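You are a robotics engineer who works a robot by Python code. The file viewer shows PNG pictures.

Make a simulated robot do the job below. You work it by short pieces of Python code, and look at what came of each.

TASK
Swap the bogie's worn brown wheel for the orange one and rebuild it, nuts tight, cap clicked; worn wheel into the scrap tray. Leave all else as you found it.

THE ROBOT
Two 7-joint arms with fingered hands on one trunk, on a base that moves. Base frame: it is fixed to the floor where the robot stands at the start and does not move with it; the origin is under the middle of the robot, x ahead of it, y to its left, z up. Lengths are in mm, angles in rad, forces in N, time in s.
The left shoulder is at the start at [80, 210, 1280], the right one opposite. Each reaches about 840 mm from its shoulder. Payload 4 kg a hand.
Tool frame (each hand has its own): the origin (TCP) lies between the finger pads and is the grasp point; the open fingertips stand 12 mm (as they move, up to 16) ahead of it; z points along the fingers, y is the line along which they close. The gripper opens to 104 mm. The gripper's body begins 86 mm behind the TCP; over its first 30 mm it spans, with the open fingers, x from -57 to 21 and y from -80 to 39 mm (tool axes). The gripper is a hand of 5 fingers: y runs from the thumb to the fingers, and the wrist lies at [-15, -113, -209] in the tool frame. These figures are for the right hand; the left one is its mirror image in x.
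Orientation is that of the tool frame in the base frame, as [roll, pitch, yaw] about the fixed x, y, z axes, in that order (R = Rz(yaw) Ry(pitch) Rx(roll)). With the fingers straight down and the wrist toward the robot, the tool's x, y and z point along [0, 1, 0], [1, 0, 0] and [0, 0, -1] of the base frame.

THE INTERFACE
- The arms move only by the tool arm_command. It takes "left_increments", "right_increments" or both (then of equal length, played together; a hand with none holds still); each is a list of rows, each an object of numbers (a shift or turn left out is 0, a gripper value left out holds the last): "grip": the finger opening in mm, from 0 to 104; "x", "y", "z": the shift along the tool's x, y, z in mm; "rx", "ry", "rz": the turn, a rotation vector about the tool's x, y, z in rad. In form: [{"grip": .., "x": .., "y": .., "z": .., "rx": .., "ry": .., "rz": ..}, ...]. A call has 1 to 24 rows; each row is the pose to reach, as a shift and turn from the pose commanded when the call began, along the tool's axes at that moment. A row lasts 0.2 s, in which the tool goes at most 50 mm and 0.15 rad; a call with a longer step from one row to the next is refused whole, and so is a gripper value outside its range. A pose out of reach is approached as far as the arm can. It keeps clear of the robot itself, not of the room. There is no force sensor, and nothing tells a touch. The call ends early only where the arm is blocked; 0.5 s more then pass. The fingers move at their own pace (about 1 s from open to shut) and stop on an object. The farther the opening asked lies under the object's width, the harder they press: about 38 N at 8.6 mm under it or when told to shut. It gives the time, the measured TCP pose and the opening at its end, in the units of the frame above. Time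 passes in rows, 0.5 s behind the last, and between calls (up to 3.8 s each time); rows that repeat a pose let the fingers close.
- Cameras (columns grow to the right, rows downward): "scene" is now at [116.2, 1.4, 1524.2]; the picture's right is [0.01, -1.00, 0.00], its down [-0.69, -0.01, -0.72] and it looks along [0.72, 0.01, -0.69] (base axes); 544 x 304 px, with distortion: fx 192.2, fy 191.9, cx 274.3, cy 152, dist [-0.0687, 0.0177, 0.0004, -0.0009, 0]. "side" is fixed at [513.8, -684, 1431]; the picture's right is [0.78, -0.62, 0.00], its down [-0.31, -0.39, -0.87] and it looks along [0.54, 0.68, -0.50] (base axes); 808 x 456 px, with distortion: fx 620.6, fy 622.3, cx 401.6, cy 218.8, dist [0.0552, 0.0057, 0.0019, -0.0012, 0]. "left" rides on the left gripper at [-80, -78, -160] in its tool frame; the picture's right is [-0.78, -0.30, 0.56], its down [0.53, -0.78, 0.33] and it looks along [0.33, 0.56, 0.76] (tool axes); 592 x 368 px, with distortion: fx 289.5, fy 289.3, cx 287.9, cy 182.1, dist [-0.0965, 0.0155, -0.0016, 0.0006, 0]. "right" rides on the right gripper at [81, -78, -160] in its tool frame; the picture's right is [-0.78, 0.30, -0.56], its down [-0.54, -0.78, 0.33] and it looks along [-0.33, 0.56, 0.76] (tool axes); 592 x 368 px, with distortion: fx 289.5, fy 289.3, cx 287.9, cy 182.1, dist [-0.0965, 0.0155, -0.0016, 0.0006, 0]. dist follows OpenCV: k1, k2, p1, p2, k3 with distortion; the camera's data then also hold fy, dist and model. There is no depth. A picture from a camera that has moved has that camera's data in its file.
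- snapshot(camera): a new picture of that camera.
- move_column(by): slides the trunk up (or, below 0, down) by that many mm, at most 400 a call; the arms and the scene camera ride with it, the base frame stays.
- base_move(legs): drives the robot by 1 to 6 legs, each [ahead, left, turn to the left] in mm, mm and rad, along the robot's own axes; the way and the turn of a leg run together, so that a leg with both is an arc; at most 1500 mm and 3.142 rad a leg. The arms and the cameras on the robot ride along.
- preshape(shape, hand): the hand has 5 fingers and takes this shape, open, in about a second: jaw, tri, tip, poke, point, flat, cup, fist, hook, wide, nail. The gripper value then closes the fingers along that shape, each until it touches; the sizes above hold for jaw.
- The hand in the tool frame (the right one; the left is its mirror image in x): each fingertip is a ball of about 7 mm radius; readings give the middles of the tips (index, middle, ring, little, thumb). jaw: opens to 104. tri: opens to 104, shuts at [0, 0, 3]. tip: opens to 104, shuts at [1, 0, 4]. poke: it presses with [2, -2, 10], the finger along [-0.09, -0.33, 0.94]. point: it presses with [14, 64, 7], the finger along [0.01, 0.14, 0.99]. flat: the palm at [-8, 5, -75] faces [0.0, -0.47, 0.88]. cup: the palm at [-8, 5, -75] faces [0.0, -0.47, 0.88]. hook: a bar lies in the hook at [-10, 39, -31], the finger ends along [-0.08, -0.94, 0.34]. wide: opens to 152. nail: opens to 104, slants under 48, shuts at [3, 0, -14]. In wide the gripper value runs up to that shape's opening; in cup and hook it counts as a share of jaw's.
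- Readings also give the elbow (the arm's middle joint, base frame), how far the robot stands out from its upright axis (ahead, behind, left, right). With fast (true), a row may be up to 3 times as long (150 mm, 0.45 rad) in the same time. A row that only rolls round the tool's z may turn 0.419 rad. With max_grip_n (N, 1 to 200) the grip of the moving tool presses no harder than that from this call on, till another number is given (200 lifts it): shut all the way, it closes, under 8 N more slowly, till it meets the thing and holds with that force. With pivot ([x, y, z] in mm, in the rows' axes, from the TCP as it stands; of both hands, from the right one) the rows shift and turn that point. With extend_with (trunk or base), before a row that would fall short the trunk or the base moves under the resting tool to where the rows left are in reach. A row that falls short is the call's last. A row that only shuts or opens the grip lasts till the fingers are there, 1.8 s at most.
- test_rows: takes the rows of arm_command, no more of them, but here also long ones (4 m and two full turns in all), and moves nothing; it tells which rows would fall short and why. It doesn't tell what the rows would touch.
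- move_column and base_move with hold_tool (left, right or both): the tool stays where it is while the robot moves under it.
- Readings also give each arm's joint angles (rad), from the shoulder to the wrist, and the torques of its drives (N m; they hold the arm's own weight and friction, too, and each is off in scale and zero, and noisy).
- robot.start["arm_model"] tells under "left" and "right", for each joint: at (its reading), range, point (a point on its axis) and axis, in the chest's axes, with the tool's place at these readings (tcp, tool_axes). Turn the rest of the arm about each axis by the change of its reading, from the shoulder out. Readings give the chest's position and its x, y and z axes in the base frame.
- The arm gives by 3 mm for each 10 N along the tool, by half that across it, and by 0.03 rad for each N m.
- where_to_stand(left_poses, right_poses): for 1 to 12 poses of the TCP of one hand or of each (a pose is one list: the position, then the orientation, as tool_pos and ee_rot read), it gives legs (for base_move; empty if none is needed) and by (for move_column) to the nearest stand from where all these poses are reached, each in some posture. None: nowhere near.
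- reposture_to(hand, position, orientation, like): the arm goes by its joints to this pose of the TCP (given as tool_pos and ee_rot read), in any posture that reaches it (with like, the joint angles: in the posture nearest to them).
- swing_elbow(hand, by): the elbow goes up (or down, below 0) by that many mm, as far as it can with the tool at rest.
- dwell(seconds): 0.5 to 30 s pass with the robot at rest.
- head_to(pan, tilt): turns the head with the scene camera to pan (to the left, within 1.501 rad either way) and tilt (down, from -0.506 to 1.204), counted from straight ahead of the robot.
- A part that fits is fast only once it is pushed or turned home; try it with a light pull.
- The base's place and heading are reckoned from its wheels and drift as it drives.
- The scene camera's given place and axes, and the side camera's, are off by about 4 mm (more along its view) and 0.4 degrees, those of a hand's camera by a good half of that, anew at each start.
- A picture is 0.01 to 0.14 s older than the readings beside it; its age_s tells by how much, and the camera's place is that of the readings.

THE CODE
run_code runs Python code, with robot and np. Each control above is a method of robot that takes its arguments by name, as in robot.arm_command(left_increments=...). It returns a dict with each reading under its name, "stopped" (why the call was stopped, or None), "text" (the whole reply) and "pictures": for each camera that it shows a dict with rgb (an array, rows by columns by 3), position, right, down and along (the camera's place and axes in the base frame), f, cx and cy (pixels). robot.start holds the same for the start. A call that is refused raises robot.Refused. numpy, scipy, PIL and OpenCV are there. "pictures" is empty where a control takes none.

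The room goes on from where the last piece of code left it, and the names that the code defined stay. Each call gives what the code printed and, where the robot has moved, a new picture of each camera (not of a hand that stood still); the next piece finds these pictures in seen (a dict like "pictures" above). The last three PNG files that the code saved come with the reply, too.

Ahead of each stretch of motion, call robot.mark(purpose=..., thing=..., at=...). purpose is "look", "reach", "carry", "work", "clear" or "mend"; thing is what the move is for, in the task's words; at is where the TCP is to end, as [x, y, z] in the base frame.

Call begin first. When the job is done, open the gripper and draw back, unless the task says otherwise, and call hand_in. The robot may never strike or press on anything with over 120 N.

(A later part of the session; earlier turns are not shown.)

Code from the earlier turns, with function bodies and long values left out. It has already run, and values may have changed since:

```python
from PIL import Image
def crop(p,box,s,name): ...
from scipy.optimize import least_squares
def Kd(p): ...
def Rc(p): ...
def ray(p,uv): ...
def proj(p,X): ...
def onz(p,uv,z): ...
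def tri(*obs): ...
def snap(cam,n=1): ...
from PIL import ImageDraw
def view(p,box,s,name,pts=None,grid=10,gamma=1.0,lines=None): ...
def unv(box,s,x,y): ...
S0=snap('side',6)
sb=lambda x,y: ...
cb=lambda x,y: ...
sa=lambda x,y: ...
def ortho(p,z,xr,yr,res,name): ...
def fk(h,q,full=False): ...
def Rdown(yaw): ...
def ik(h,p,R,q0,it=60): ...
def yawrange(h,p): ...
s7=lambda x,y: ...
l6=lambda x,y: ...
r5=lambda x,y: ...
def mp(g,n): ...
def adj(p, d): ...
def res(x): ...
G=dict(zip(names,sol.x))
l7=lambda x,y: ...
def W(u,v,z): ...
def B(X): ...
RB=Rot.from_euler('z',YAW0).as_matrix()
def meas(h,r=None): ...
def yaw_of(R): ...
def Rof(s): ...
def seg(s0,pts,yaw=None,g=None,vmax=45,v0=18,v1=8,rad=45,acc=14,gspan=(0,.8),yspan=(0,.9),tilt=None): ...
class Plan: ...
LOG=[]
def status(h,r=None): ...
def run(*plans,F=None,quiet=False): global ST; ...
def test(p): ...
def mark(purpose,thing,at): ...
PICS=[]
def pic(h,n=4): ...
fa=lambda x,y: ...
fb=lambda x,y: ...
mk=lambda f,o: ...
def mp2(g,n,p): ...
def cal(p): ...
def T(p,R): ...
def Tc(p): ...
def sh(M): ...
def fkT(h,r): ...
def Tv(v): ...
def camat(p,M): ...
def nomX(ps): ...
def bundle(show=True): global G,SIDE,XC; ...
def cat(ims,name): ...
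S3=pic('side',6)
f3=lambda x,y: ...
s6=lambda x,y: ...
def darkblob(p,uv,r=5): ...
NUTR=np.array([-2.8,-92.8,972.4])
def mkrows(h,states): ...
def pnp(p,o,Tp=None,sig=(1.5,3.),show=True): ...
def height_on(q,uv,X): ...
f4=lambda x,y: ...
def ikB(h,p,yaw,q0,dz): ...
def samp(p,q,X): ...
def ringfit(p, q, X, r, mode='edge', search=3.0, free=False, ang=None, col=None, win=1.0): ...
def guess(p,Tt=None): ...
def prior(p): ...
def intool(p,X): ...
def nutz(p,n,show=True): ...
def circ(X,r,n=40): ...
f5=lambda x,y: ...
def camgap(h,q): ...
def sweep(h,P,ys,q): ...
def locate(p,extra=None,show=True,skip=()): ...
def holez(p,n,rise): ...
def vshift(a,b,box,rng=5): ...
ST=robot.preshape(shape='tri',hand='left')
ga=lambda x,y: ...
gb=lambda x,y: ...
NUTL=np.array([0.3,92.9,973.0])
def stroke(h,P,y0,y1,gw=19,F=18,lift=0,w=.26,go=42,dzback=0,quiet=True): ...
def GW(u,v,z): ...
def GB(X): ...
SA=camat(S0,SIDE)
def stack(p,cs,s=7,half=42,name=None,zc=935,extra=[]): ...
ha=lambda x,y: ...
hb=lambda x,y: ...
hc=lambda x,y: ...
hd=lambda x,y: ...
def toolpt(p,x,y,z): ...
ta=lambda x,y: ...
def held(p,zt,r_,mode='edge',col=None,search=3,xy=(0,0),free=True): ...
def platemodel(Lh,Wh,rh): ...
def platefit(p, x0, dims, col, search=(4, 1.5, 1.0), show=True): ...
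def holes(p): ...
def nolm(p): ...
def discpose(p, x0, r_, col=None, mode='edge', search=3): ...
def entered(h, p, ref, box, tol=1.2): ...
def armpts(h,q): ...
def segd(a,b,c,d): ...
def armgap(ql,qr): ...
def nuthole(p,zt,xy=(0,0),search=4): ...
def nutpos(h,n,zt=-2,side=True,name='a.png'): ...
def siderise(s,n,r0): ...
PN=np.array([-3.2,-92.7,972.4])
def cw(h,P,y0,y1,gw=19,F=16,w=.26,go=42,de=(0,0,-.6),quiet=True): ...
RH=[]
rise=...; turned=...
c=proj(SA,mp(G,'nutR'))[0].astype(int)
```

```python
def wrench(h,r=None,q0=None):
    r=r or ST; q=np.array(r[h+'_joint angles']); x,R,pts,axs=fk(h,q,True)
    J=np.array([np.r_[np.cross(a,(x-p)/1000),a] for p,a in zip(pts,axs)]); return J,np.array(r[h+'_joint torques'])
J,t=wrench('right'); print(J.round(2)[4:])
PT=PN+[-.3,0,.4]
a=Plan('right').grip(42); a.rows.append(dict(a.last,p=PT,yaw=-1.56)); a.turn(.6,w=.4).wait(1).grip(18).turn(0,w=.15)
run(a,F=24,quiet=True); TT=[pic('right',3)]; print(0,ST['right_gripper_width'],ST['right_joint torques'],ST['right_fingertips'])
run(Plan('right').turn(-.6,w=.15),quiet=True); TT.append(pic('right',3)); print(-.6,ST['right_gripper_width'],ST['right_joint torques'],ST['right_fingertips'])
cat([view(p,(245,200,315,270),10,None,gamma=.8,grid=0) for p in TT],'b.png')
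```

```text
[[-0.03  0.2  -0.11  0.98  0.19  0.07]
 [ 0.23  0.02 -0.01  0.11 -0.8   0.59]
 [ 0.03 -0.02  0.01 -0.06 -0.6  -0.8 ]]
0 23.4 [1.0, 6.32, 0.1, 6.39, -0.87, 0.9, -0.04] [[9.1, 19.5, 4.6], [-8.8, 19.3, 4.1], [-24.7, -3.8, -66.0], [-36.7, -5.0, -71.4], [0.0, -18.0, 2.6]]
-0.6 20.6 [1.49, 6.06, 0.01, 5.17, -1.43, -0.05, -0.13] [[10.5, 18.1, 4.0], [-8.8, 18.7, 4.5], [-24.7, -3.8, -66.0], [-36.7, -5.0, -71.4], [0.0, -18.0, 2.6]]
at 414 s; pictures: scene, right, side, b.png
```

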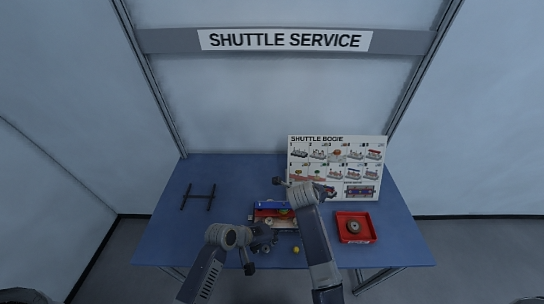

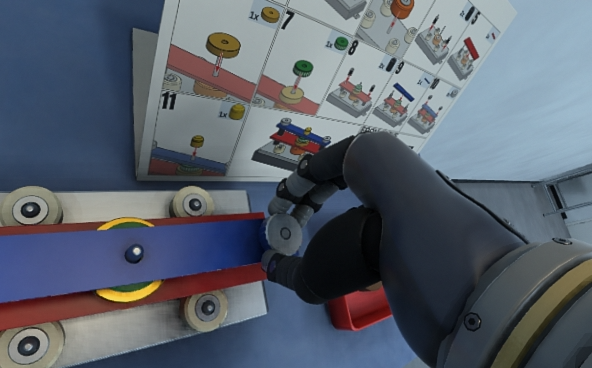

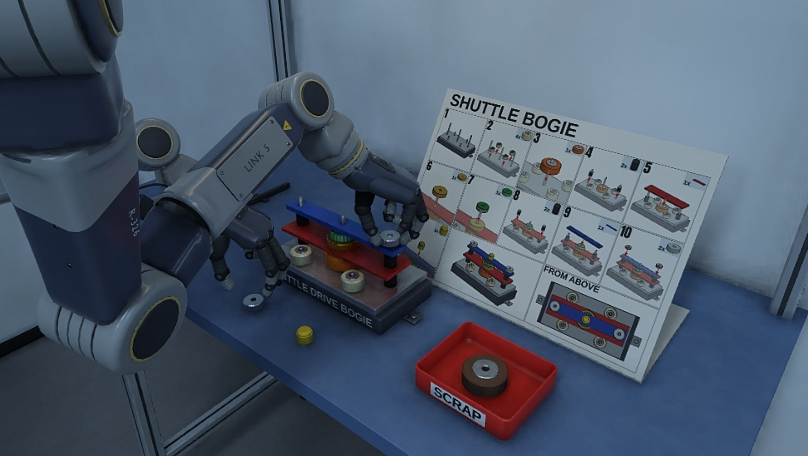

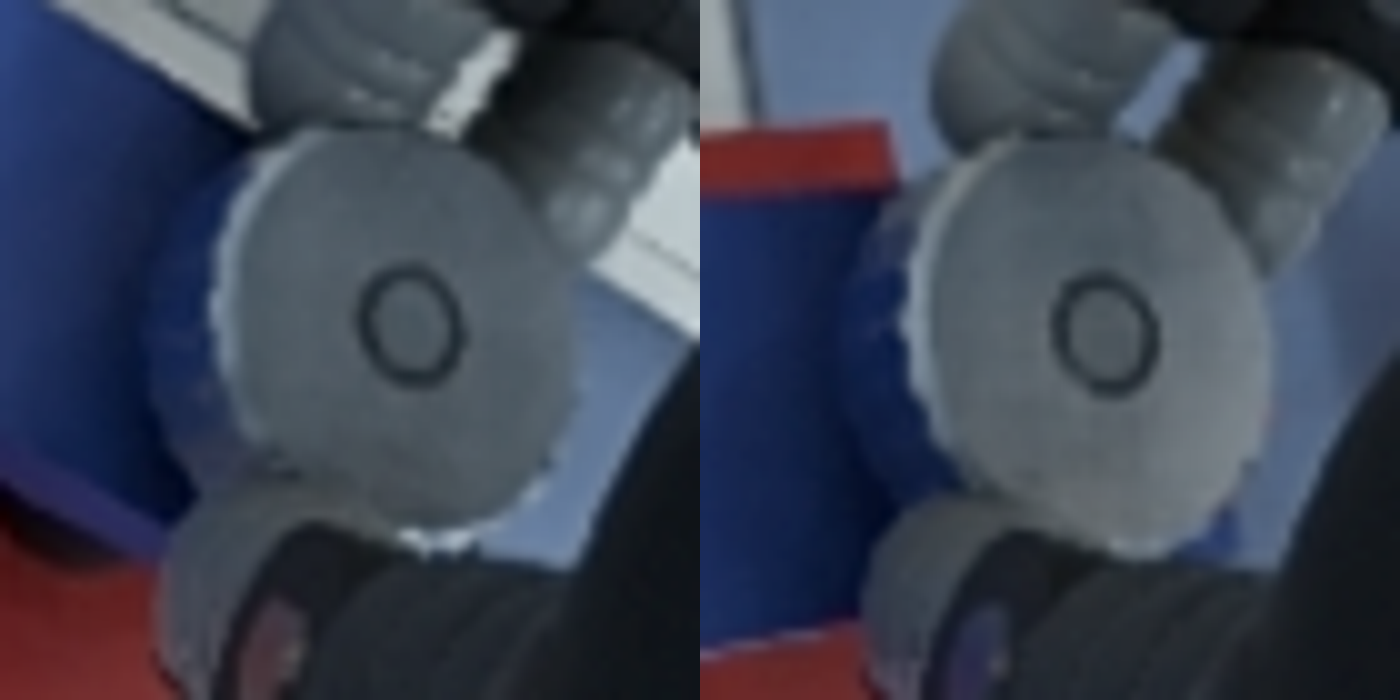

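```python
def greg(h,q):
    x,R,pts,axs=fk(h,np.array(q),True); g=np.array([0,0,9.81]); rows=[]
    for j in (4,5,6):
        a=axs[j]; r=[a@np.cross((x-pts[j])/1000,g)]+[a@np.cross(R[:,k]*.1,g) for k in range(3)]+[float(j==k) for k in (4,5,6)]; rows.append(r)
    return np.array(rows)
GP={}
for h in ('left','right'):
    L=[l[2] for l in LOG if l[0]==h and l[1]['g']>=40 and l[2][h+'_gripper_width']>38]
    A=np.vstack([greg(h,r[h+'_joint angles']) for r in L]); y=np.concatenate([r[h+'_joint torques'][4:] for r in L])
    sol=least_squares(lambda x:A@x-y,np.zeros(7),loss='soft_l1',f_scale=.1); GP[h]=sol.x; print(h,len(L),sol.x.round(2),np.std(sol.fun.reshape(-1,3),0).round(2))
def feel(h,r=None):
    r=r or ST; J,t=wrench(h,r); d=t[4:]-greg(h,r[h+'_joint angles'])@GP[h]; M=J[4:][:,[0,1,5]]; s=np.linalg.solve(M,d); return 'Fx %.1f Fy %.1f Mz %.2f'%tuple(s)
for l in [l for l in LOG if l[0]=='right' and np.linalg.norm(l[1]['p']-NUTR)<12]: print(round(float(l[1]['yaw']),2),l[1]['g'],feel('right',l[2]))
for y in (-1.15,-1.7):
    run(Plan('right').turn(y,w=.15),quiet=True); TT.append(pic('right',3)); print(y,ST['right_gripper_width'],feel('right'),ST['right_joint torques'],ST['right_fingertips'])
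cat([view(p,(245,200,315,270),10,None,gamma=.8,grid=0) for p in TT[-2:]],'b.png')
```

```text
left 40 [ 260.47   39.05 -294.64 -543.02   -0.23   -0.12   -0.  ] [0.08 0.11 0.03]
right 18 [-1820.4    274.2   2066.72  3799.13    -0.3      0.23     0.05] [0.06 0.05 0.03]
-1.5 0 Fx 0.4 Fy -0.5 Mz -0.07
2.3 0 Fx 6.9 Fy -10.0 Mz 0.13
1.7 19.0 Fx -7.5 Fy 2.0 Mz 0.06
-1.4 42.0 Fx -0.0 Fy 0.4 Mz -0.12
1.75 19.0 Fx -7.7 Fy 2.0 Mz 0.08
-1.4 42.0 Fx -0.0 Fy 0.1 Mz 0.01
1.75 19.0 Fx -8.6 Fy 0.0 Mz 0.19
-1.7 42.0 Fx 0.1 Fy 0.1 Mz 0.01
1.1 19.0 Fx -4.4 Fy 2.1 Mz 0.12
-1.7 42.0 Fx 0.0 Fy -0.1 Mz 0.01
1.1 19.0 Fx -5.1 Fy 3.7 Mz 0.11
-1.7 42.0 Fx 0.1 Fy -0.1 Mz -0.01
1.1 19.0 Fx -4.6 Fy 0.3 Mz 0.07
-1.7 42.0 Fx 0.1 Fy -0.1 Mz -0.02
1.1 19.0 Fx -4.4 Fy 0.2 Mz 0.09
0.0 19.0 Fx -0.3 Fy 0.0 Mz -0.00
-1.7 19.0 Fx -0.1 Fy -1.0 Mz -0.10
-1.7 19 Fx -5.4 Fy -6.5 Mz -0.16
-1.7 19 Fx -4.2 Fy -5.2 Mz -0.13
-1.7 19 Fx -2.9 Fy -4.3 Mz -0.14
-1.7 19 Fx -4.6 Fy -4.9 Mz -0.15
-1.7 19 Fx -4.7 Fy -4.6 Mz -0.11
-1.7 19 Fx -6.2 Fy -3.7 Mz -0.14
-1.7 19 Fx -6.7 Fy -3.9 Mz -0.11
-1.7 19 Fx -6.9 Fy -3.8 Mz -0.10
0.0 18 Fx 0.7 Fy -3.0 Mz -0.10
-0.6 18 Fx -1.8 Fy -3.7 Mz -0.05
-1.15 20.7 Fx -4.0 Fy -3.9 Mz -0.19 [1.29, 7.49, -0.73, 4.64, -1.6, -0.98, -0.08] [[8.7, 16.9, 2.9], [-8.5, 17.1, 3.7], [-24.7, -3.8, -66.0], [-36.7, -5.0, -71.4], [-1.0, -18.1, 2.9]]
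-1.7 20.0 Fx -3.8 Fy -4.9 Mz -0.11 [1.57, 10.33, -1.71, 4.85, -1.67, -1.16, -0.03] [[8.8, 16.1, 4.2], [-9.3, 15.7, 2.7], [-24.7, -3.8, -66.0], [-36.7, -5.0, -71.4], [-0.3, -17.2, 3.5]]
at 417 s; pictures: scene, right, side, b.png
```

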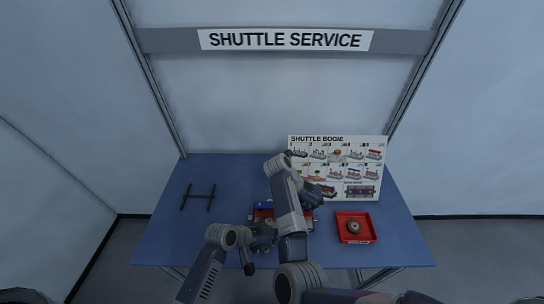

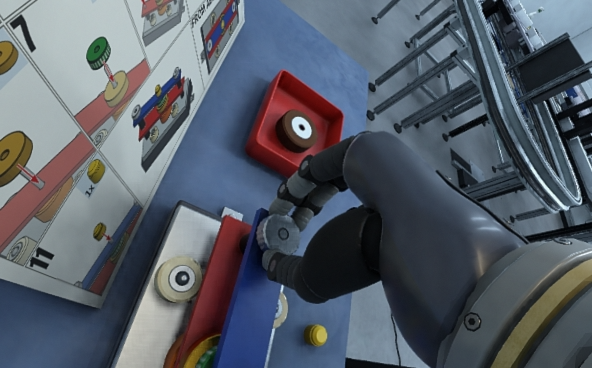

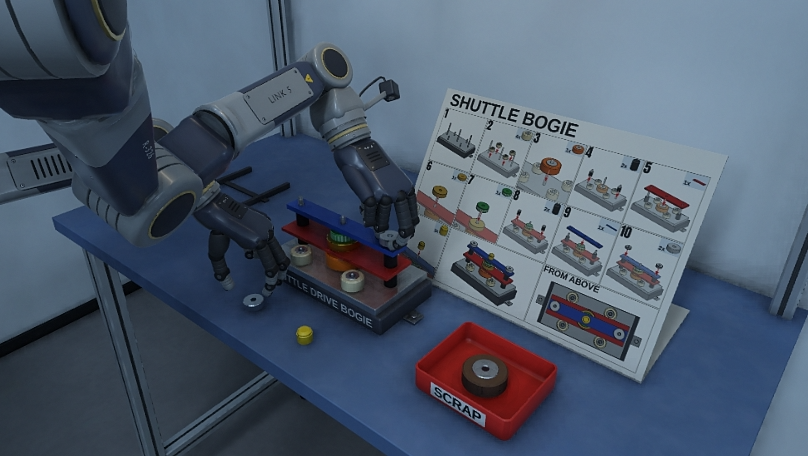

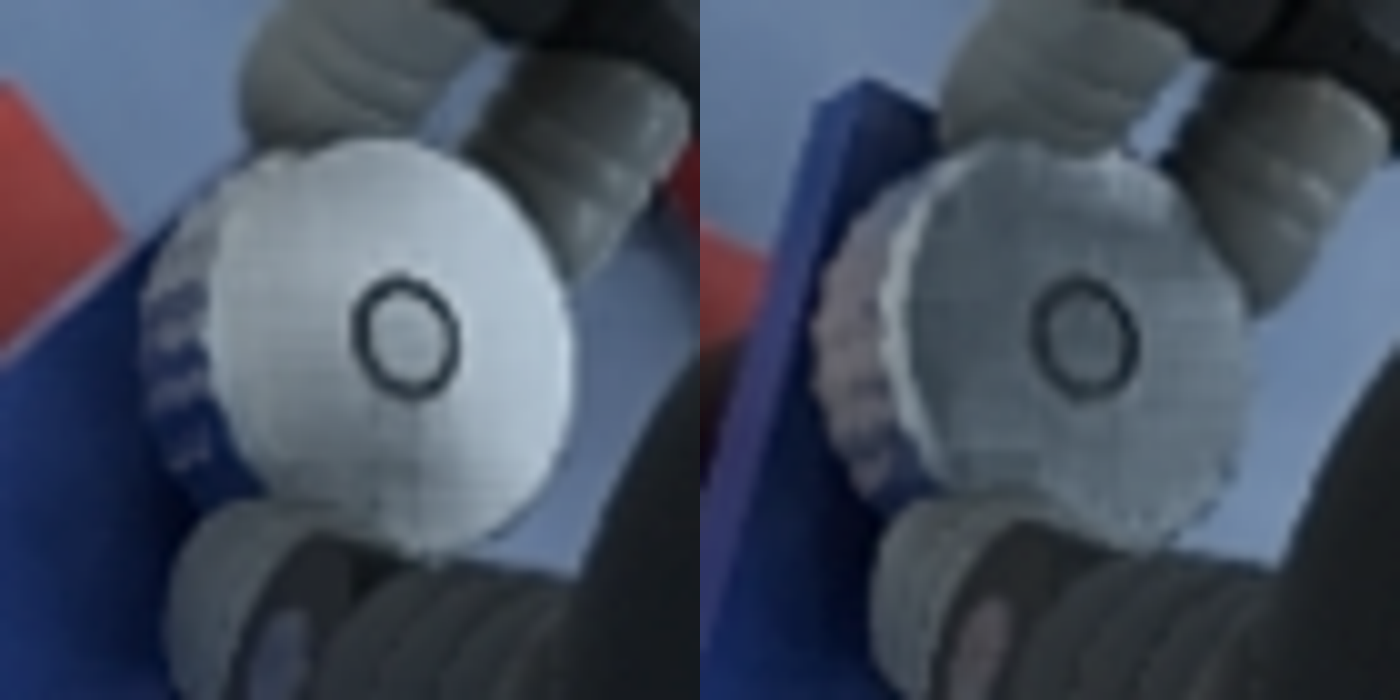

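```python
def flush(p,zt=-2.3,xy=(0,.5),show=True):
    if 'fit' not in p: locate(p,show=False)
    q=p['fit']; f=ringfit(p,q,toolpt(p,xy[0],xy[1],zt),3.7,'dark',search=3,free=True)
    # photometric model: nut top (plane) with a bore, post end (disc) d mm below the nut top, blurred
    c0=f['c']; uv0=proj(q,c0)[0]; u0,v0=int(uv0[0]+.5),int(uv0[1]+.5); R_=10; S=6
    I=p['rgb'][v0-R_:v0+R_+1,u0-R_:u0+R_+1].astype(float).mean(-1); I=(I/255)**2.2*255
    Jm=np.array([proj(q,c0+e)[0]-uv0 for e in np.eye(3)]).T; Ai=np.linalg.inv(Jm[:,:2]); par=Ai@Jm[:,2]
    gu=(np.arange((2*R_+1)*S)+.5)/S-.5+u0-R_-uv0[0]; gv=(np.arange((2*R_+1)*S)+.5)/S-.5+v0-R_-uv0[1]
    U,V=np.meshgrid(gu,gv); X=Ai[0,0]*U+Ai[0,1]*V; Y=Ai[1,0]*U+Ai[1,1]*V
    from scipy.ndimage import gaussian_filter
    ds=lambda a:a.reshape(2*R_+1,S,2*R_+1,S).mean((1,3))
    m=ds(np.hypot(X,Y))<6.3
    def res(x):
        sg=lambda t:1/(1+np.exp(np.clip(-t/.05,-50,50)))
        hole=sg(x[3]-np.hypot(X-x[0],Y-x[1])); post=sg(x[4]-np.hypot(X-x[0]+par[0]*x[2],Y-x[1]+par[1]*x[2]))*hole
        b=lambda a:ds(gaussian_filter(a,x[5]*S))
        H,P_=b(hole),b(post); M=np.stack([1-H,(1-H)*ds(X),(1-H)*ds(Y),P_,H-P_],-1)[m]; w=np.linalg.lstsq(M,I[m],rcond=None)[0]
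        return np.r_[(M@w-I[m])/w[0]*50,(x[3]-4.25)*20,(x[4]-3.15)*20]
    s=least_squares(res,[0,0,.3,4.25,3.15,.5],diff_step=None,x_scale=.1); 
    if show: print('post end %.2f mm below nut top'%s.x[2],s.x[[0,1,3,4,5]].round(2),'rms %.2f'%np.sqrt(np.mean(s.fun**2)))
    return s.x[2]
print('start'); flush(PICS[9],25.5); flush(PICS[11],-2.4)
print('strokes'); 
for p,s in RH[2:]: flush(p)
print('last')
for p in TT: flush(p)
cat([view(PICS[11],(255,205,310,260),9,None,gamma=.8,grid=0),view(TT[0],(255,205,310,260),9,None,gamma=.8,grid=0),view(PICS[9],(245,210,300,265),9,None,gamma=.8,grid=0)],'b.png')
```

```text
start
post end -0.13 mm below nut top [0.05 0.07 4.43 2.88 0.13] rms 3.98
post end -0.25 mm below nut top [ 0.03  0.15  4.49  2.91 -0.09] rms 7.08
strokes
post end 1.67 mm below nut top [-0.25 -0.28  4.48  3.05  0.25] rms 6.23
post end 1.12 mm below nut top [-0.21 -0.35  4.45  3.    0.16] rms 6.43
post end 0.51 mm below nut top [-0.08 -0.07  4.5   2.91  0.07] rms 5.73
post end -0.02 mm below nut top [0.05 0.06 4.49 2.88 0.1 ] rms 7.13
last
post end -0.28 mm below nut top [-0.11  0.06  4.47  2.95  0.22] rms 3.99
post end -0.08 mm below nut top [-0.03  0.1   4.48  2.95  0.1 ] rms 5.30
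post end -0.43 mm below nut top [0.03 0.21 4.51 2.92 0.02] rms 5.14
post end -0.27 mm below nut top [ 0.12  0.14  4.46  2.92 -0.15] rms 5.04
at 417 s; pictures: b.png
```

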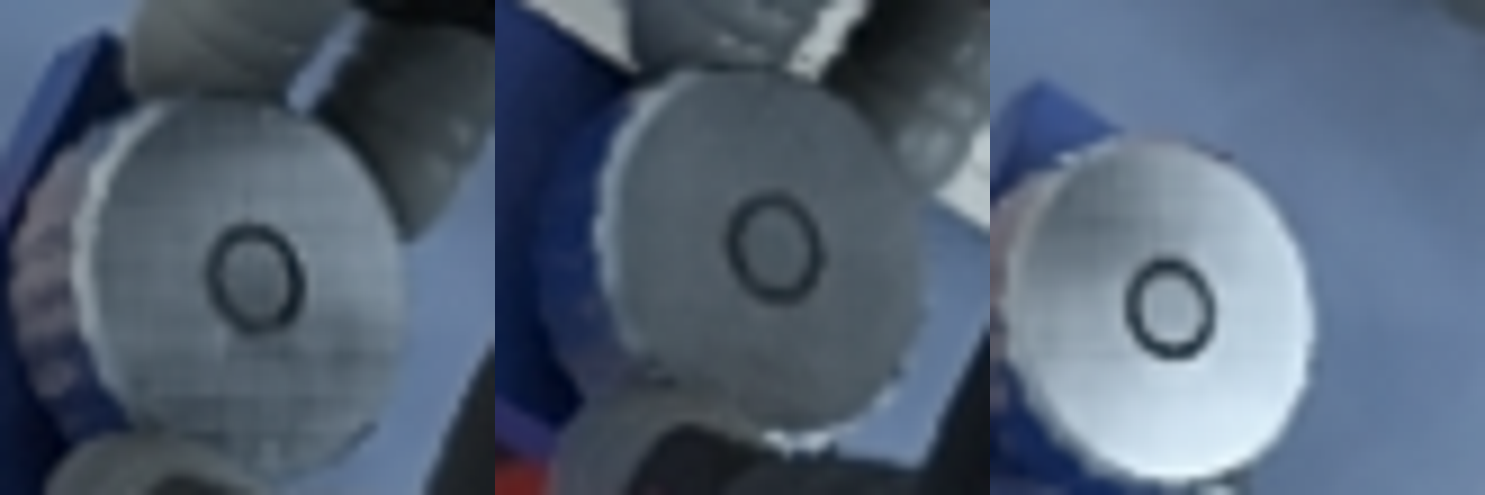

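```python
print([(round(float(l[1]['yaw']),2),float(l[1]['g']),l[2]['left_gripper_width'],feel('left',l[2])) for l in LOG if l[0]=='left' and np.linalg.norm(l[1]['p']-NUTL)<9][:6])
PT2=PN+[-.6,-.2,.2]
a=Plan('right').grip(42); a.rows.append(dict(a.last,p=PT2,yaw=-1.56)); a.turn(-.7,w=.4).wait(1).grip(14)
run(a,F=32,quiet=True); T2=[pic('right',4)]; print(-.7,ST['right_gripper_width'],feel('right'),ST['right_joint torques'],ST['right_fingertips'])
run(Plan('right').turn(-1.1,w=.1),quiet=True); T2.append(pic('right',4)); print(-1.1,ST['right_gripper_width'],feel('right'),ST['right_joint torques'],ST['right_fingertips'])
for p in T2: flush(p)
cat([view(p,(245,200,315,270),10,None,gamma=.8,grid=0) for p in T2],'b.png')
```

```text
[(-1.1, 17.0, 22.0, 'Fx 0.0 Fy -2.8 Mz -0.02'), (1.3, 17.0, 22.2, 'Fx 3.9 Fy -0.6 Mz 0.08'), (1.45, 19.0, 22.5, 'Fx 4.5 Fy -1.3 Mz 0.08'), (1.55, 19.0, 22.9, 'Fx 4.6 Fy -0.4 Mz 0.06'), (1.6, 19.0, 21.9, 'Fx 5.1 Fy -1.4 Mz 0.11'), (1.45, 19.0, 21.5, 'Fx 5.2 Fy -0.5 Mz 0.09')]
-0.7 21.0 Fx 1.4 Fy -0.9 Mz 0.00 [0.34, 8.4, -1.42, 5.71, -0.94, 0.79, 0.02] [[8.7, 19.0, 3.6], [-7.9, 18.3, 2.3], [-24.7, -6.9, -62.3], [-36.3, -7.5, -67.4], [1.1, -17.9, 1.9]]
-1.1 19.1 Fx -1.8 Fy -4.3 Mz -0.31 [1.02, 8.1, -1.01, 5.73, -1.75, -0.53, 0.1] [[11.0, 16.0, 3.7], [-9.2, 17.1, 2.7], [-24.8, -5.0, -66.3], [-36.7, -4.5, -70.9], [-4.7, -17.2, 2.0]]
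post end -0.27 mm below nut top [-0.08  0.14  4.44  2.95  0.06] rms 5.17
post end -0.68 mm below nut top [-0.02  0.25  4.52  2.89 -0.36] rms 5.83
at 422 s; pictures: scene, right, side, b.png
```

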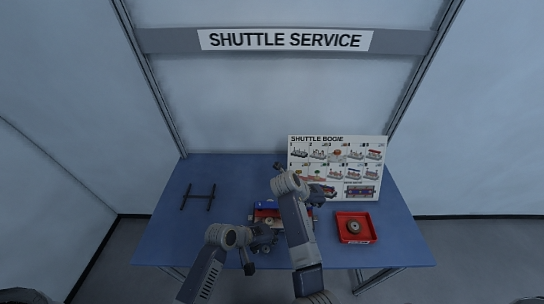

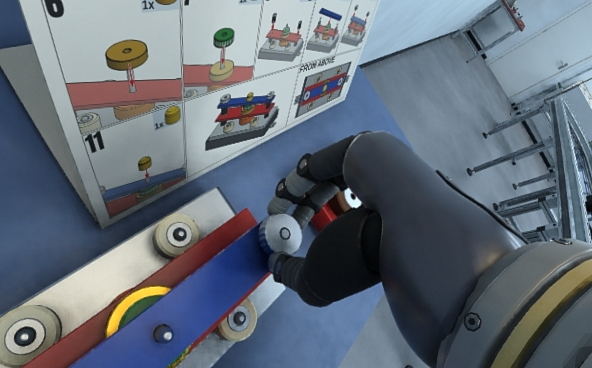

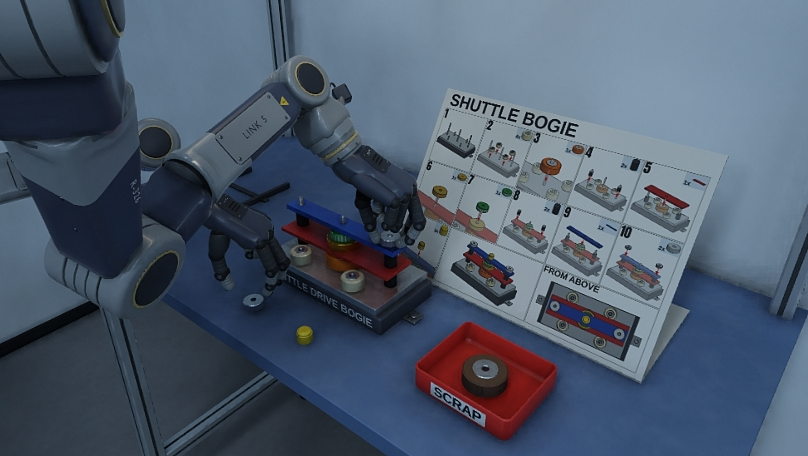

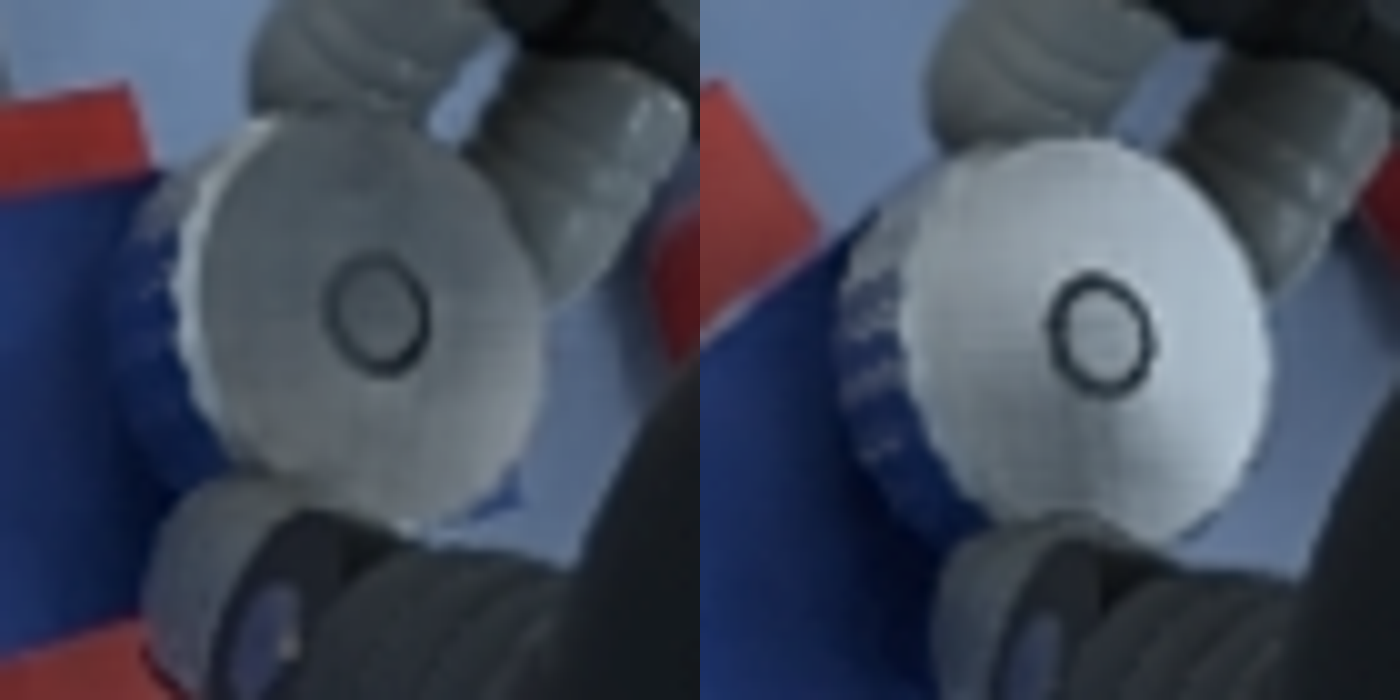

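```python
run(Plan('right').turn(-1.26,w=.08),quiet=True); T2.append(pic('right',4)); print(-1.26,ST['right_gripper_width'],feel('right'),ST['right_joint torques'],ST['right_fingertips'])
def ribs(p,zt=-2.3,xy=(0,.5),r_=15.0,dz=(2.5,4,5.5,7)):
    if 'fit' not in p: locate(p,show=False)
    q=p['fit']; f=ringfit(p,q,toolpt(p,xy[0],xy[1],zt),3.7,'dark',search=3,free=True); c=f['c']
    d=q['position']-c; a0=np.arctan2(d[1],d[0]); th=a0+np.arange(-1.1,1.1,.01)
    im=np.array([samp(p,q,(c+np.c_[r_*np.cos(th),r_*np.sin(th),-z+0*th])[:,None,:])[0][:,0] for z in np.arange(-1,11,.15)])
    return th,im,intool(p,c)
import matplotlib; matplotlib.use('Agg'); import matplotlib.pyplot as plt
fig,ax=plt.subplots(5,1,figsize=(13,10),sharex=True)
for a_,p in zip(ax,[TT[2],TT[3]]+T2):
    th,im,ct=ribs(p); print(ct); th=np.unwrap(th); th+= -2*np.pi*np.round((th.mean()-1.2)/2/np.pi)
    a_.imshow(np.clip((im/150)**.8,0,1),extent=(th[0],th[-1],11,-1),aspect='auto'); a_.set_xlim(-.4,2.6)
plt.tight_layout(); plt.savefig('a.png'); plt.close()
cat([view(p,(245,200,315,270),10,None,gamma=.8,grid=0) for p in T2[1:]],'b.png')
```

```text
-1.26 19.3 Fx -1.7 Fy -2.3 Mz -0.28 [0.87, 8.42, -1.15, 4.91, -1.31, -0.44, 0.12] [[9.3, 18.3, 3.7], [-8.3, 17.8, 3.0], [-24.8, -5.0, -66.3], [-36.7, -4.5, -70.9], [-3.6, -17.8, 2.0]]
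Traceback (most recent call last):
  File "code123", line 8, in <module>
    import matplotlib; matplotlib.use('Agg'); import matplotlib.pyplot as plt
    ^^^^^^^^^^^^^^^^^
ModuleNotFoundError: No module named 'matplotlib'
at 423 s; pictures: scene, right, side
```

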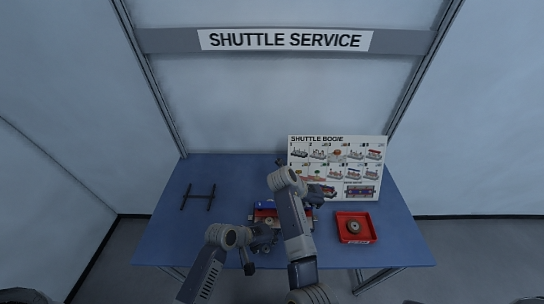

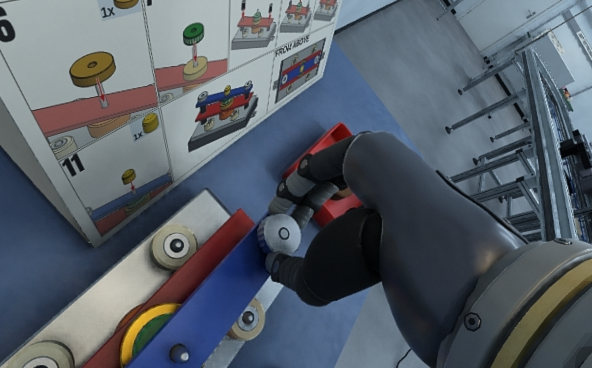

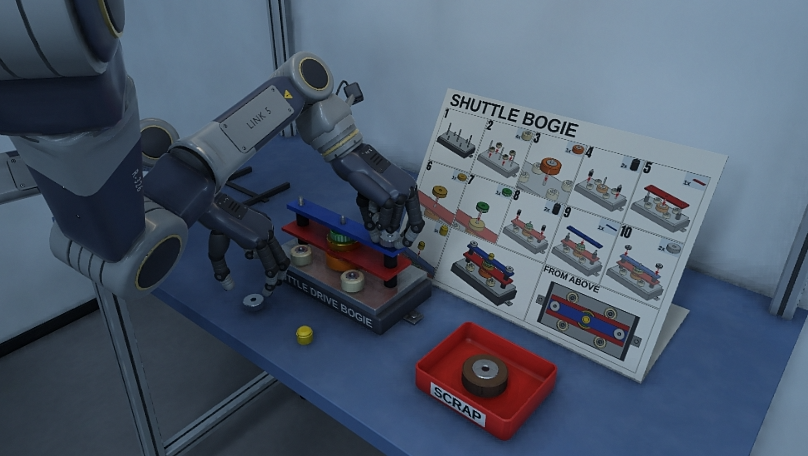

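```python
def ribplot(ps,name,t0=-.2,t1=2.6):
    rows=[]
    for p in ps:
        if 'fit' not in p: locate(p,show=False)
        q=p['fit']; f=ringfit(p,q,toolpt(p,0,.5,-2.3),3.7,'dark',search=3,free=True); c=f['c']
        th=np.arange(t0,t1,.002)
        im=np.array([samp(p,q,(c+np.c_[15*np.cos(th),15*np.sin(th),-z+0*th])[:,None,:])[0][:,0] for z in np.arange(-1,12,.08)])
        rows.append((255*np.clip(im/170,0,1)**.8).astype(np.uint8)); rows.append(np.full((4,len(th),3),255,np.uint8)); print(intool(p,c))
    im=Image.fromarray(np.vstack(rows)); d=ImageDraw.Draw(im)
    for t in np.arange(np.ceil(t0*5)/5,t1,.2): x=(t-t0)/.002; d.text((x+2,0),'%.1f'%t,fill=(255,255,0)); d.line([(x,0),(x,12)],fill=(255,255,0))
    im.save(name)
ribplot([TT[2],TT[3]]+T2,'a.png')
cat([view(p,(245,200,315,270),10,None,gamma=.8,grid=0) for p in T2[1:]],'b.png')
```

```text
[-0.33  0.87 -2.3 ]
[ 1.21 -0.   -2.29]
[ 2.31  1.32 -2.3 ]
[ 0.12  0.81 -2.3 ]
[ 0.87  0.41 -2.3 ]
at 423 s; pictures: a.png, b.png
```

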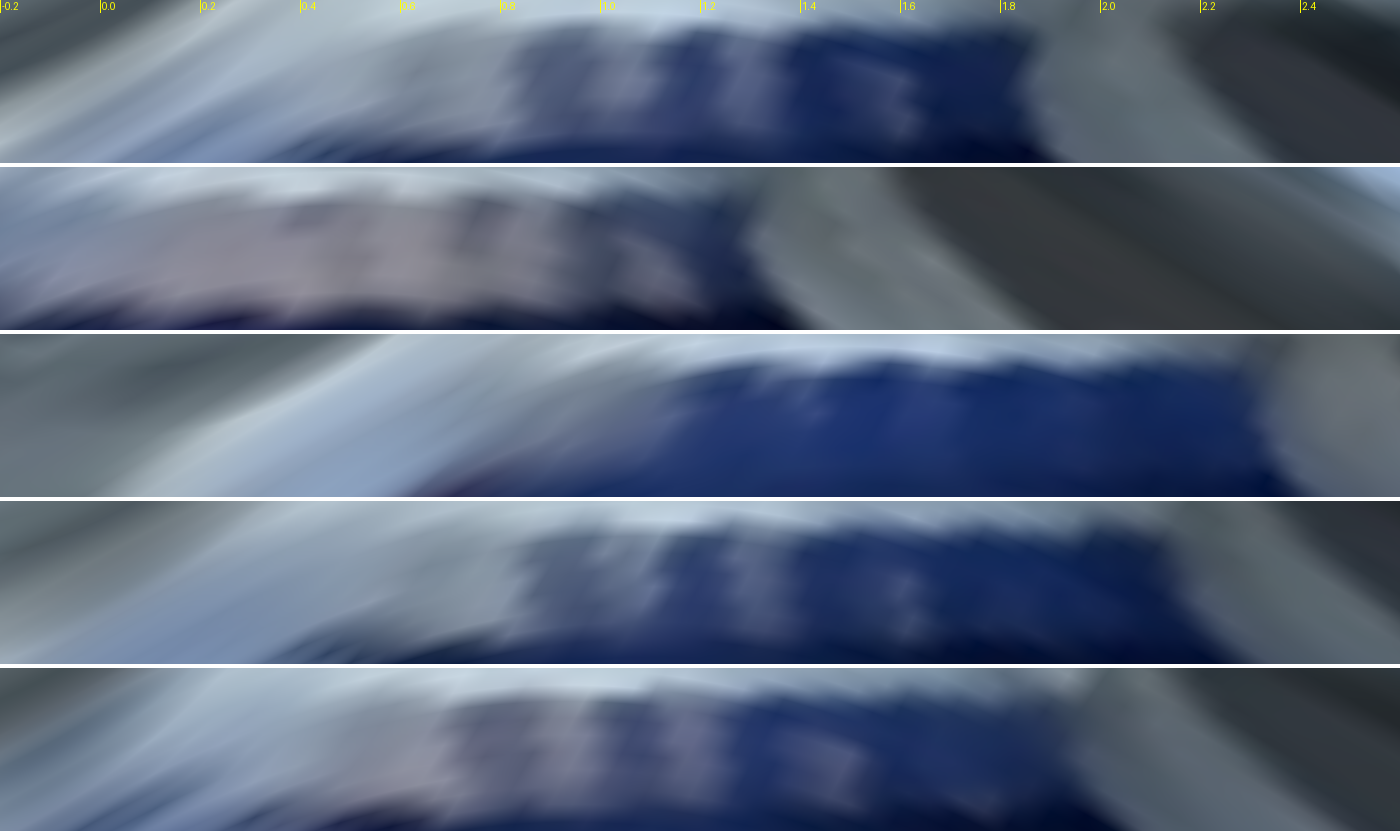

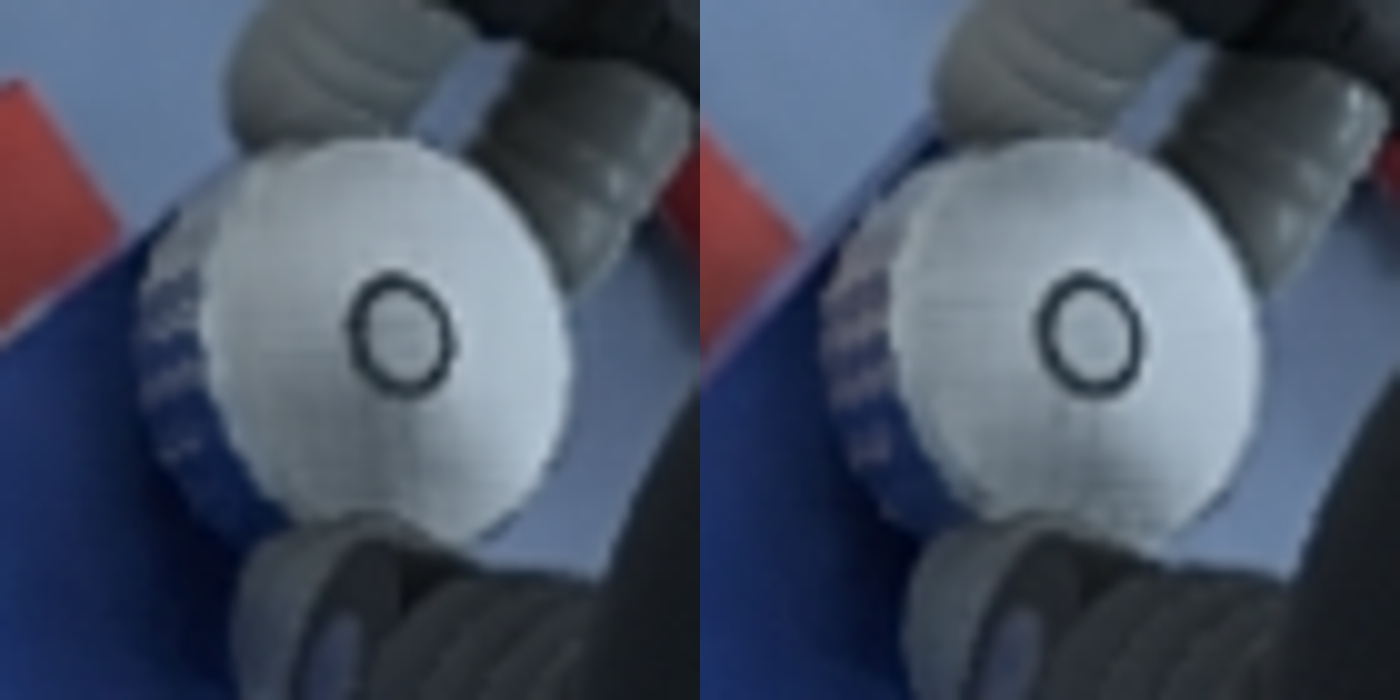

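```python
for y in (-1.44,-1.62):
    run(Plan('right').turn(y,w=.09),quiet=True); T2.append(pic('right',4)); print(y,ST['right_gripper_width'],feel('right'),ST['right_joint torques'],ST['right_fingertips'])
    if ST['right_fingertips'][4][0]<-6.5: break
ribplot(T2[1:],'a.png',-.4,2.2)
for p in T2[1:]: flush(p)
cat([view(p,(245,200,315,270),10,None,gamma=.8,grid=0) for p in T2[-2:]],'b.png')
```

```text
-1.44 16.8 Fx 5.0 Fy -3.2 Mz -0.13 [1.32, 10.47, -2.38, 5.78, -1.64, 1.12, 0.31] [[10.3, 16.3, 2.7], [-10.1, 10.0, 2.0], [-25.2, -3.7, -65.5], [-35.7, -5.0, -70.4], [2.0, -14.6, 1.9]]
-1.62 16.6 Fx 2.0 Fy -3.6 Mz -0.17 [1.62, 11.03, -2.35, 5.1, -1.58, 0.27, 0.21] [[8.4, 15.0, 4.2], [-9.1, 10.9, 2.7], [-25.2, -3.7, -65.5], [-35.7, -5.0, -70.4], [-2.4, -15.8, 1.5]]
[ 0.12  0.81 -2.3 ]
[ 0.87  0.41 -2.3 ]
[-2.74 -0.03 -2.3 ]
[ 3.11 -0.57 -2.29]
post end -0.68 mm below nut top [-0.02  0.25  4.52  2.89 -0.36] rms 5.83
post end -0.54 mm below nut top [ 0.03  0.23  4.48  2.93 -0.46] rms 4.38
post end 0.00 mm below nut top [-2.62  1.47  4.31  3.97  5.93] rms 5.59
post end -0.34 mm below nut top [0.11 0.14 4.42 2.92 0.15] rms 6.65
at 425 s; pictures: scene, right, side, a.png, b.png
```

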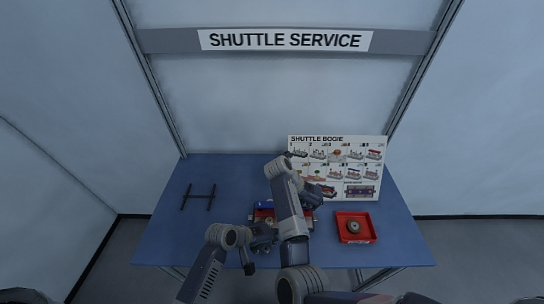

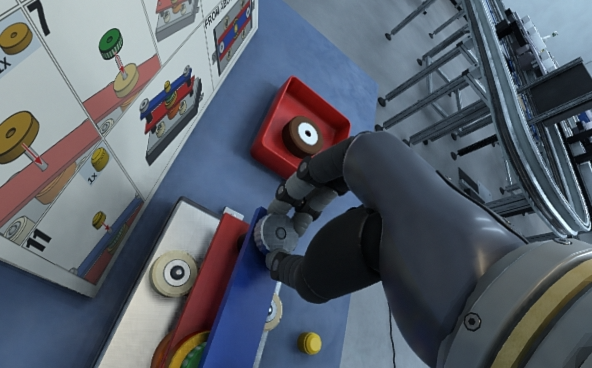

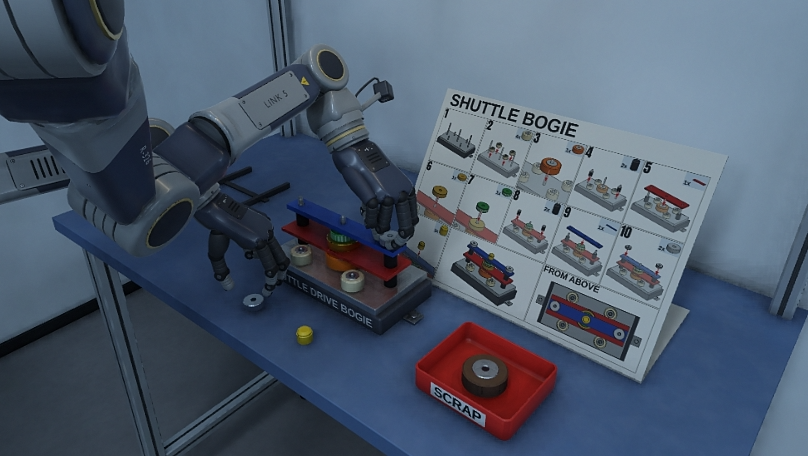

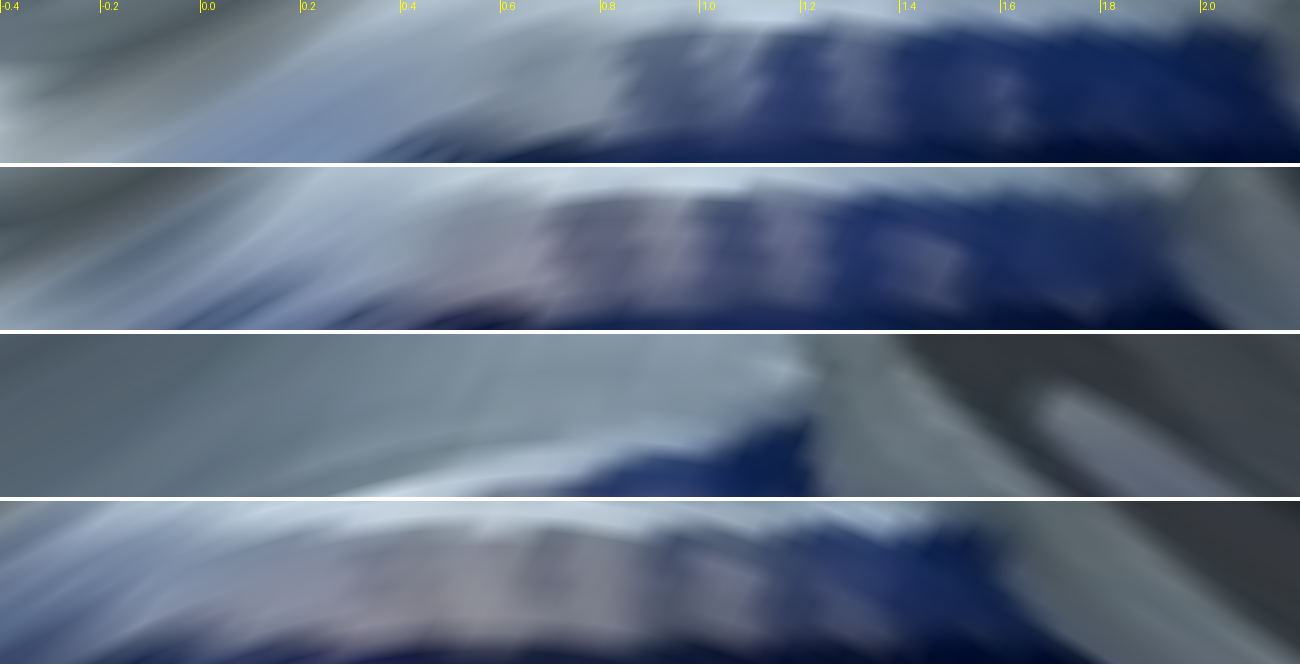

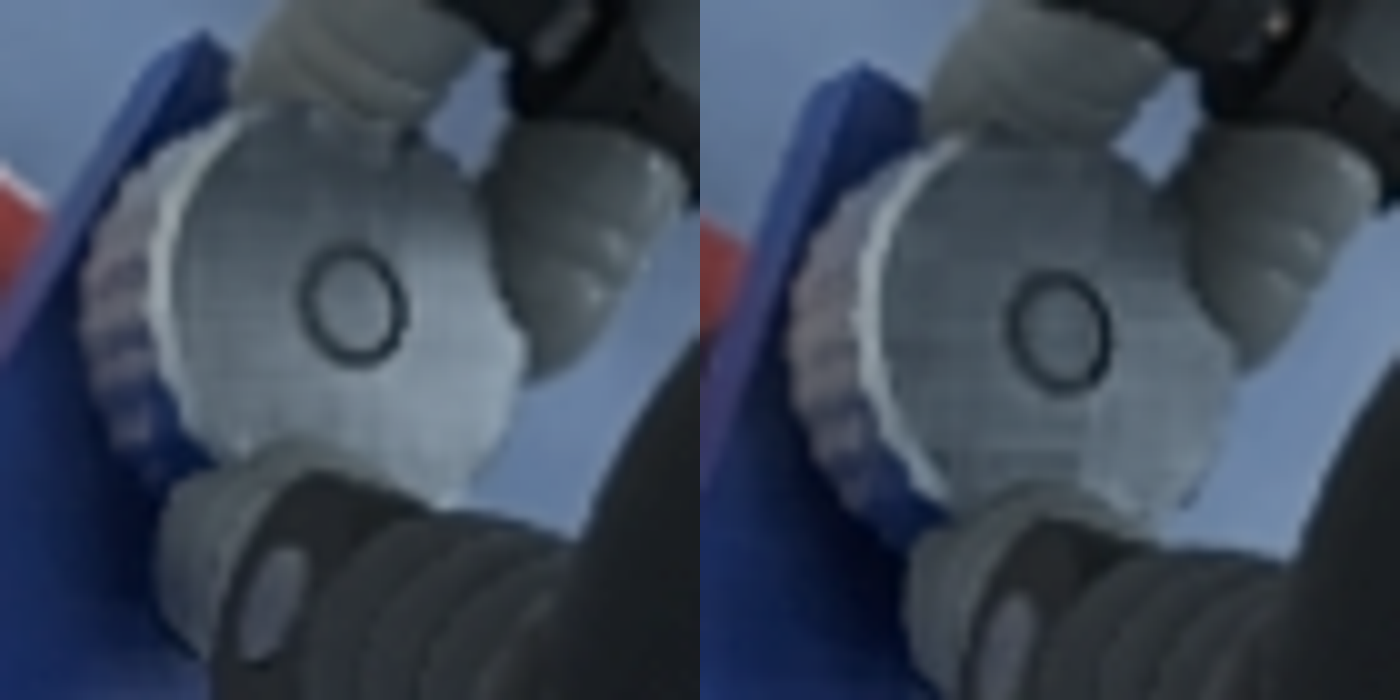

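```python
status('right')
for p in T2: print(B(p['tool'][0]),GB(p['Tt'][:3,3]),intool(p,mp(G,'nutR')))
def flush2(p,zt=-2.3,xy=(0,.5),show=True,search=3,X=None):
    from scipy.ndimage import gaussian_filter
    if 'fit' not in p: locate(p,show=False)
    q=p['fit']; f=ringfit(p,q,toolpt(p,xy[0],xy[1],zt) if X is None else X,3.7,'dark',search=search,free=False)
    c0=f['c']; uv0=proj(q,c0)[0]; u0,v0=int(uv0[0]+.5),int(uv0[1]+.5); R_=10; S=6
    I=p['rgb'][v0-R_:v0+R_+1,u0-R_:u0+R_+1].astype(float).mean(-1)
    Jm=np.array([proj(q,c0+e)[0]-uv0 for e in np.eye(3)]).T; Ai=np.linalg.inv(Jm[:,:2]); par=Ai@Jm[:,2]
    gu=(np.arange((2*R_+1)*S)+.5)/S-.5+u0-R_-uv0[0]; gv=(np.arange((2*R_+1)*S)+.5)/S-.5+v0-R_-uv0[1]
    U,V=np.meshgrid(gu,gv); X=Ai[0,0]*U+Ai[0,1]*V; Y=Ai[1,0]*U+Ai[1,1]*V
    ds=lambda a:a.reshape(2*R_+1,S,2*R_+1,S).mean((1,3)); m=ds(np.hypot(X,Y))<6.3; dX,dY=ds(X),ds(Y)
    def res(x):
        sg=lambda t:1/(1+np.exp(np.clip(-t/.05,-50,50)))
        hole=sg(x[3]-np.hypot(X-x[0],Y-x[1])); post=sg(x[4]-np.hypot(X-x[0]+par[0]*x[2],Y-x[1]+par[1]*x[2]))*hole
        b=lambda a:ds(gaussian_filter(a,.35*S))
        H,P_=b(hole),b(post); M=np.stack([1-H,(1-H+P_)*dX,(1-H+P_)*dY,P_,H-P_],-1)[m]; w=np.linalg.lstsq(M,I[m],rcond=None)[0]
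        return np.r_[(M@w-I[m])/w[0]*50,(x[3]-4.35)*30,(x[4]-3.05)*30]
    s=least_squares(res,[0,0,.1,4.35,3.05],x_scale=.1)
    if show: print('d %.2f'%s.x[2],s.x[[0,1,3,4]].round(2),'rms %.2f'%np.sqrt(np.mean(s.fun**2)),'yaw %.2f'%np.arctan2(*(RB.T@p['tool'][1][:,1])[[1,0]]))
    return s.x[2]
print('start R'); flush2(PICS[9],25.5); flush2(PICS[11],-2.4)
print('start L'); flush2(PICS[42],X=mp(G,'nutL')); flush2(PICS[43],X=mp(G,'nutL'))
print('strokes')
for p,s in RH[2:]: flush2(p)
print('TT')
for p in TT: flush2(p)
print('T2')
for p in T2: flush2(p,xy=(2,.5))
```

```text
right at [ -4.43 -91.2  973.3 ] err [-0.63  1.7   0.7 ] yaw -1.62 roterr mrad [-7.78 -3.61 -1.81] w 16.6 t 424.9
   tips [[8.4, 15.0, 4.2], [-9.1, 10.9, 2.7], [-25.2, -3.7, -65.5], [-35.7, -5.0, -70.4], [-2.4, -15.8, 1.5]] 
   q [-0.859, 0.74, 0.759, 1.087, -1.133, -1.784, 1.712] tq [1.62, 11.03, -2.35, 5.1, -1.58, 0.27, 0.21] chest z 1369.6
[ -5.35 -91.2  973.7 ] [ -2.63 -92.7  973.44] [ 2.21  1.59 -2.19]
[ -2.77 -90.65 973.9 ] [ -0.42 -91.07 973.46] [-0.05  1.06 -2.18]
[ -3.96 -91.41 973.2 ] [ -0.77 -91.64 973.32] [ 0.62  0.63 -2.31]
[ -8.46 -90.92 973.  ] [ -4.63 -91.77 972.96] [ 4.55  0.89 -2.69]
[ -4.43 -91.2  973.3 ] [ -2.87 -92.09 973.5 ] [ 2.87 -0.19 -2.13]
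start R
d -0.16 [0.08 0.09 4.27 3.05] rms 2.30 yaw -1.50
d 0.08 [0.01 0.03 4.3  3.07] rms 3.78 yaw -1.50
start L
d -0.12 [-0.07  0.02  4.31  3.05] rms 1.97 yaw -1.10
d 0.49 [0.05 0.01 4.23 3.41] rms 3.36 yaw -1.10
strokes
d 1.67 [-0.26 -0.31  4.31  3.07] rms 3.88 yaw -1.70
d 1.26 [-0.31 -0.42  4.27  3.08] rms 3.43 yaw -1.70
d 0.70 [-0.09 -0.14  4.32  3.08] rms 3.35 yaw -1.70
d 0.29 [ 0.03 -0.05  4.29  3.08] rms 4.09 yaw -1.70
TT
d -0.24 [-0.1   0.05  4.34  3.07] rms 2.24 yaw -0.00
d 0.02 [0.   0.07 4.34 3.08] rms 3.00 yaw -0.60
d -0.23 [0.01 0.19 4.35 3.1 ] rms 3.06 yaw -1.15
d 0.03 [0.06 0.07 4.3  3.06] rms 3.01 yaw -1.70
T2
d -0.08 [-0.05  0.08  4.34  3.06] rms 3.18 yaw -0.70
d -0.38 [-0.02  0.21  4.35  3.06] rms 3.55 yaw -1.10
d -0.33 [0.03 0.18 4.31 3.09] rms 2.64 yaw -1.25
d -0.10 [0.04 0.06 4.33 3.07] rms 3.32 yaw -1.44
d -0.04 [0.06 0.06 4.28 3.08] rms 3.63 yaw -1.62
at 425 s; pictures: none, as the robot has not moved
```

```python
run(Plan('right').grip(42),quiet=True); U0=pic('right',6); US0=pic('side',6)
a=Plan('right').turn(-1.0,w=.32).wait(1).grip(15).turn(-1.62,w=.105)
run(a,F=30,quiet=True); U1=pic('right',3); print(ST['right_gripper_width'],feel('right'),ST['right_joint torques'],ST['right_fingertips'])
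run(Plan('right').grip(42),quiet=True); U2=pic('right',6); US2=pic('side',6)
ribplot([PICS[11],U0,U1,U2],'a.png',-.4,2.2)
for p in (U0,U1,U2): flush2(p,xy=(1.5,.5))
cat([view(p,(245,200,315,270),7,None,gamma=.8,grid=0) for p in (U0,U1,U2)],'b.png')
```

```text
19.5 Fx 2.3 Fy -3.2 Mz -0.24 [1.57, 11.69, -2.57, 4.95, -1.51, 0.32, 0.27] [[9.5, 17.7, 4.6], [-9.5, 14.5, 2.2], [-24.5, -4.7, -66.2], [-36.2, -6.2, -69.9], [-5.4, -17.1, 2.0]]
[ 0.78 -1.43 -2.3 ]
[ 2.19 -1.37 -2.3 ]
[ 3.88 -0.22 -2.29]
[ 2.79 -1.02 -2.3 ]
d -0.00 [0.05 0.06 4.27 3.06] rms 3.55 yaw -1.62
d 0.05 [0.02 0.03 4.33 3.06] rms 3.13 yaw -1.61
d 0.14 [-0.01 -0.02  4.29  3.08] rms 2.66 yaw -1.62
at 431 s; pictures: scene, right, side, a.png, b.png
```

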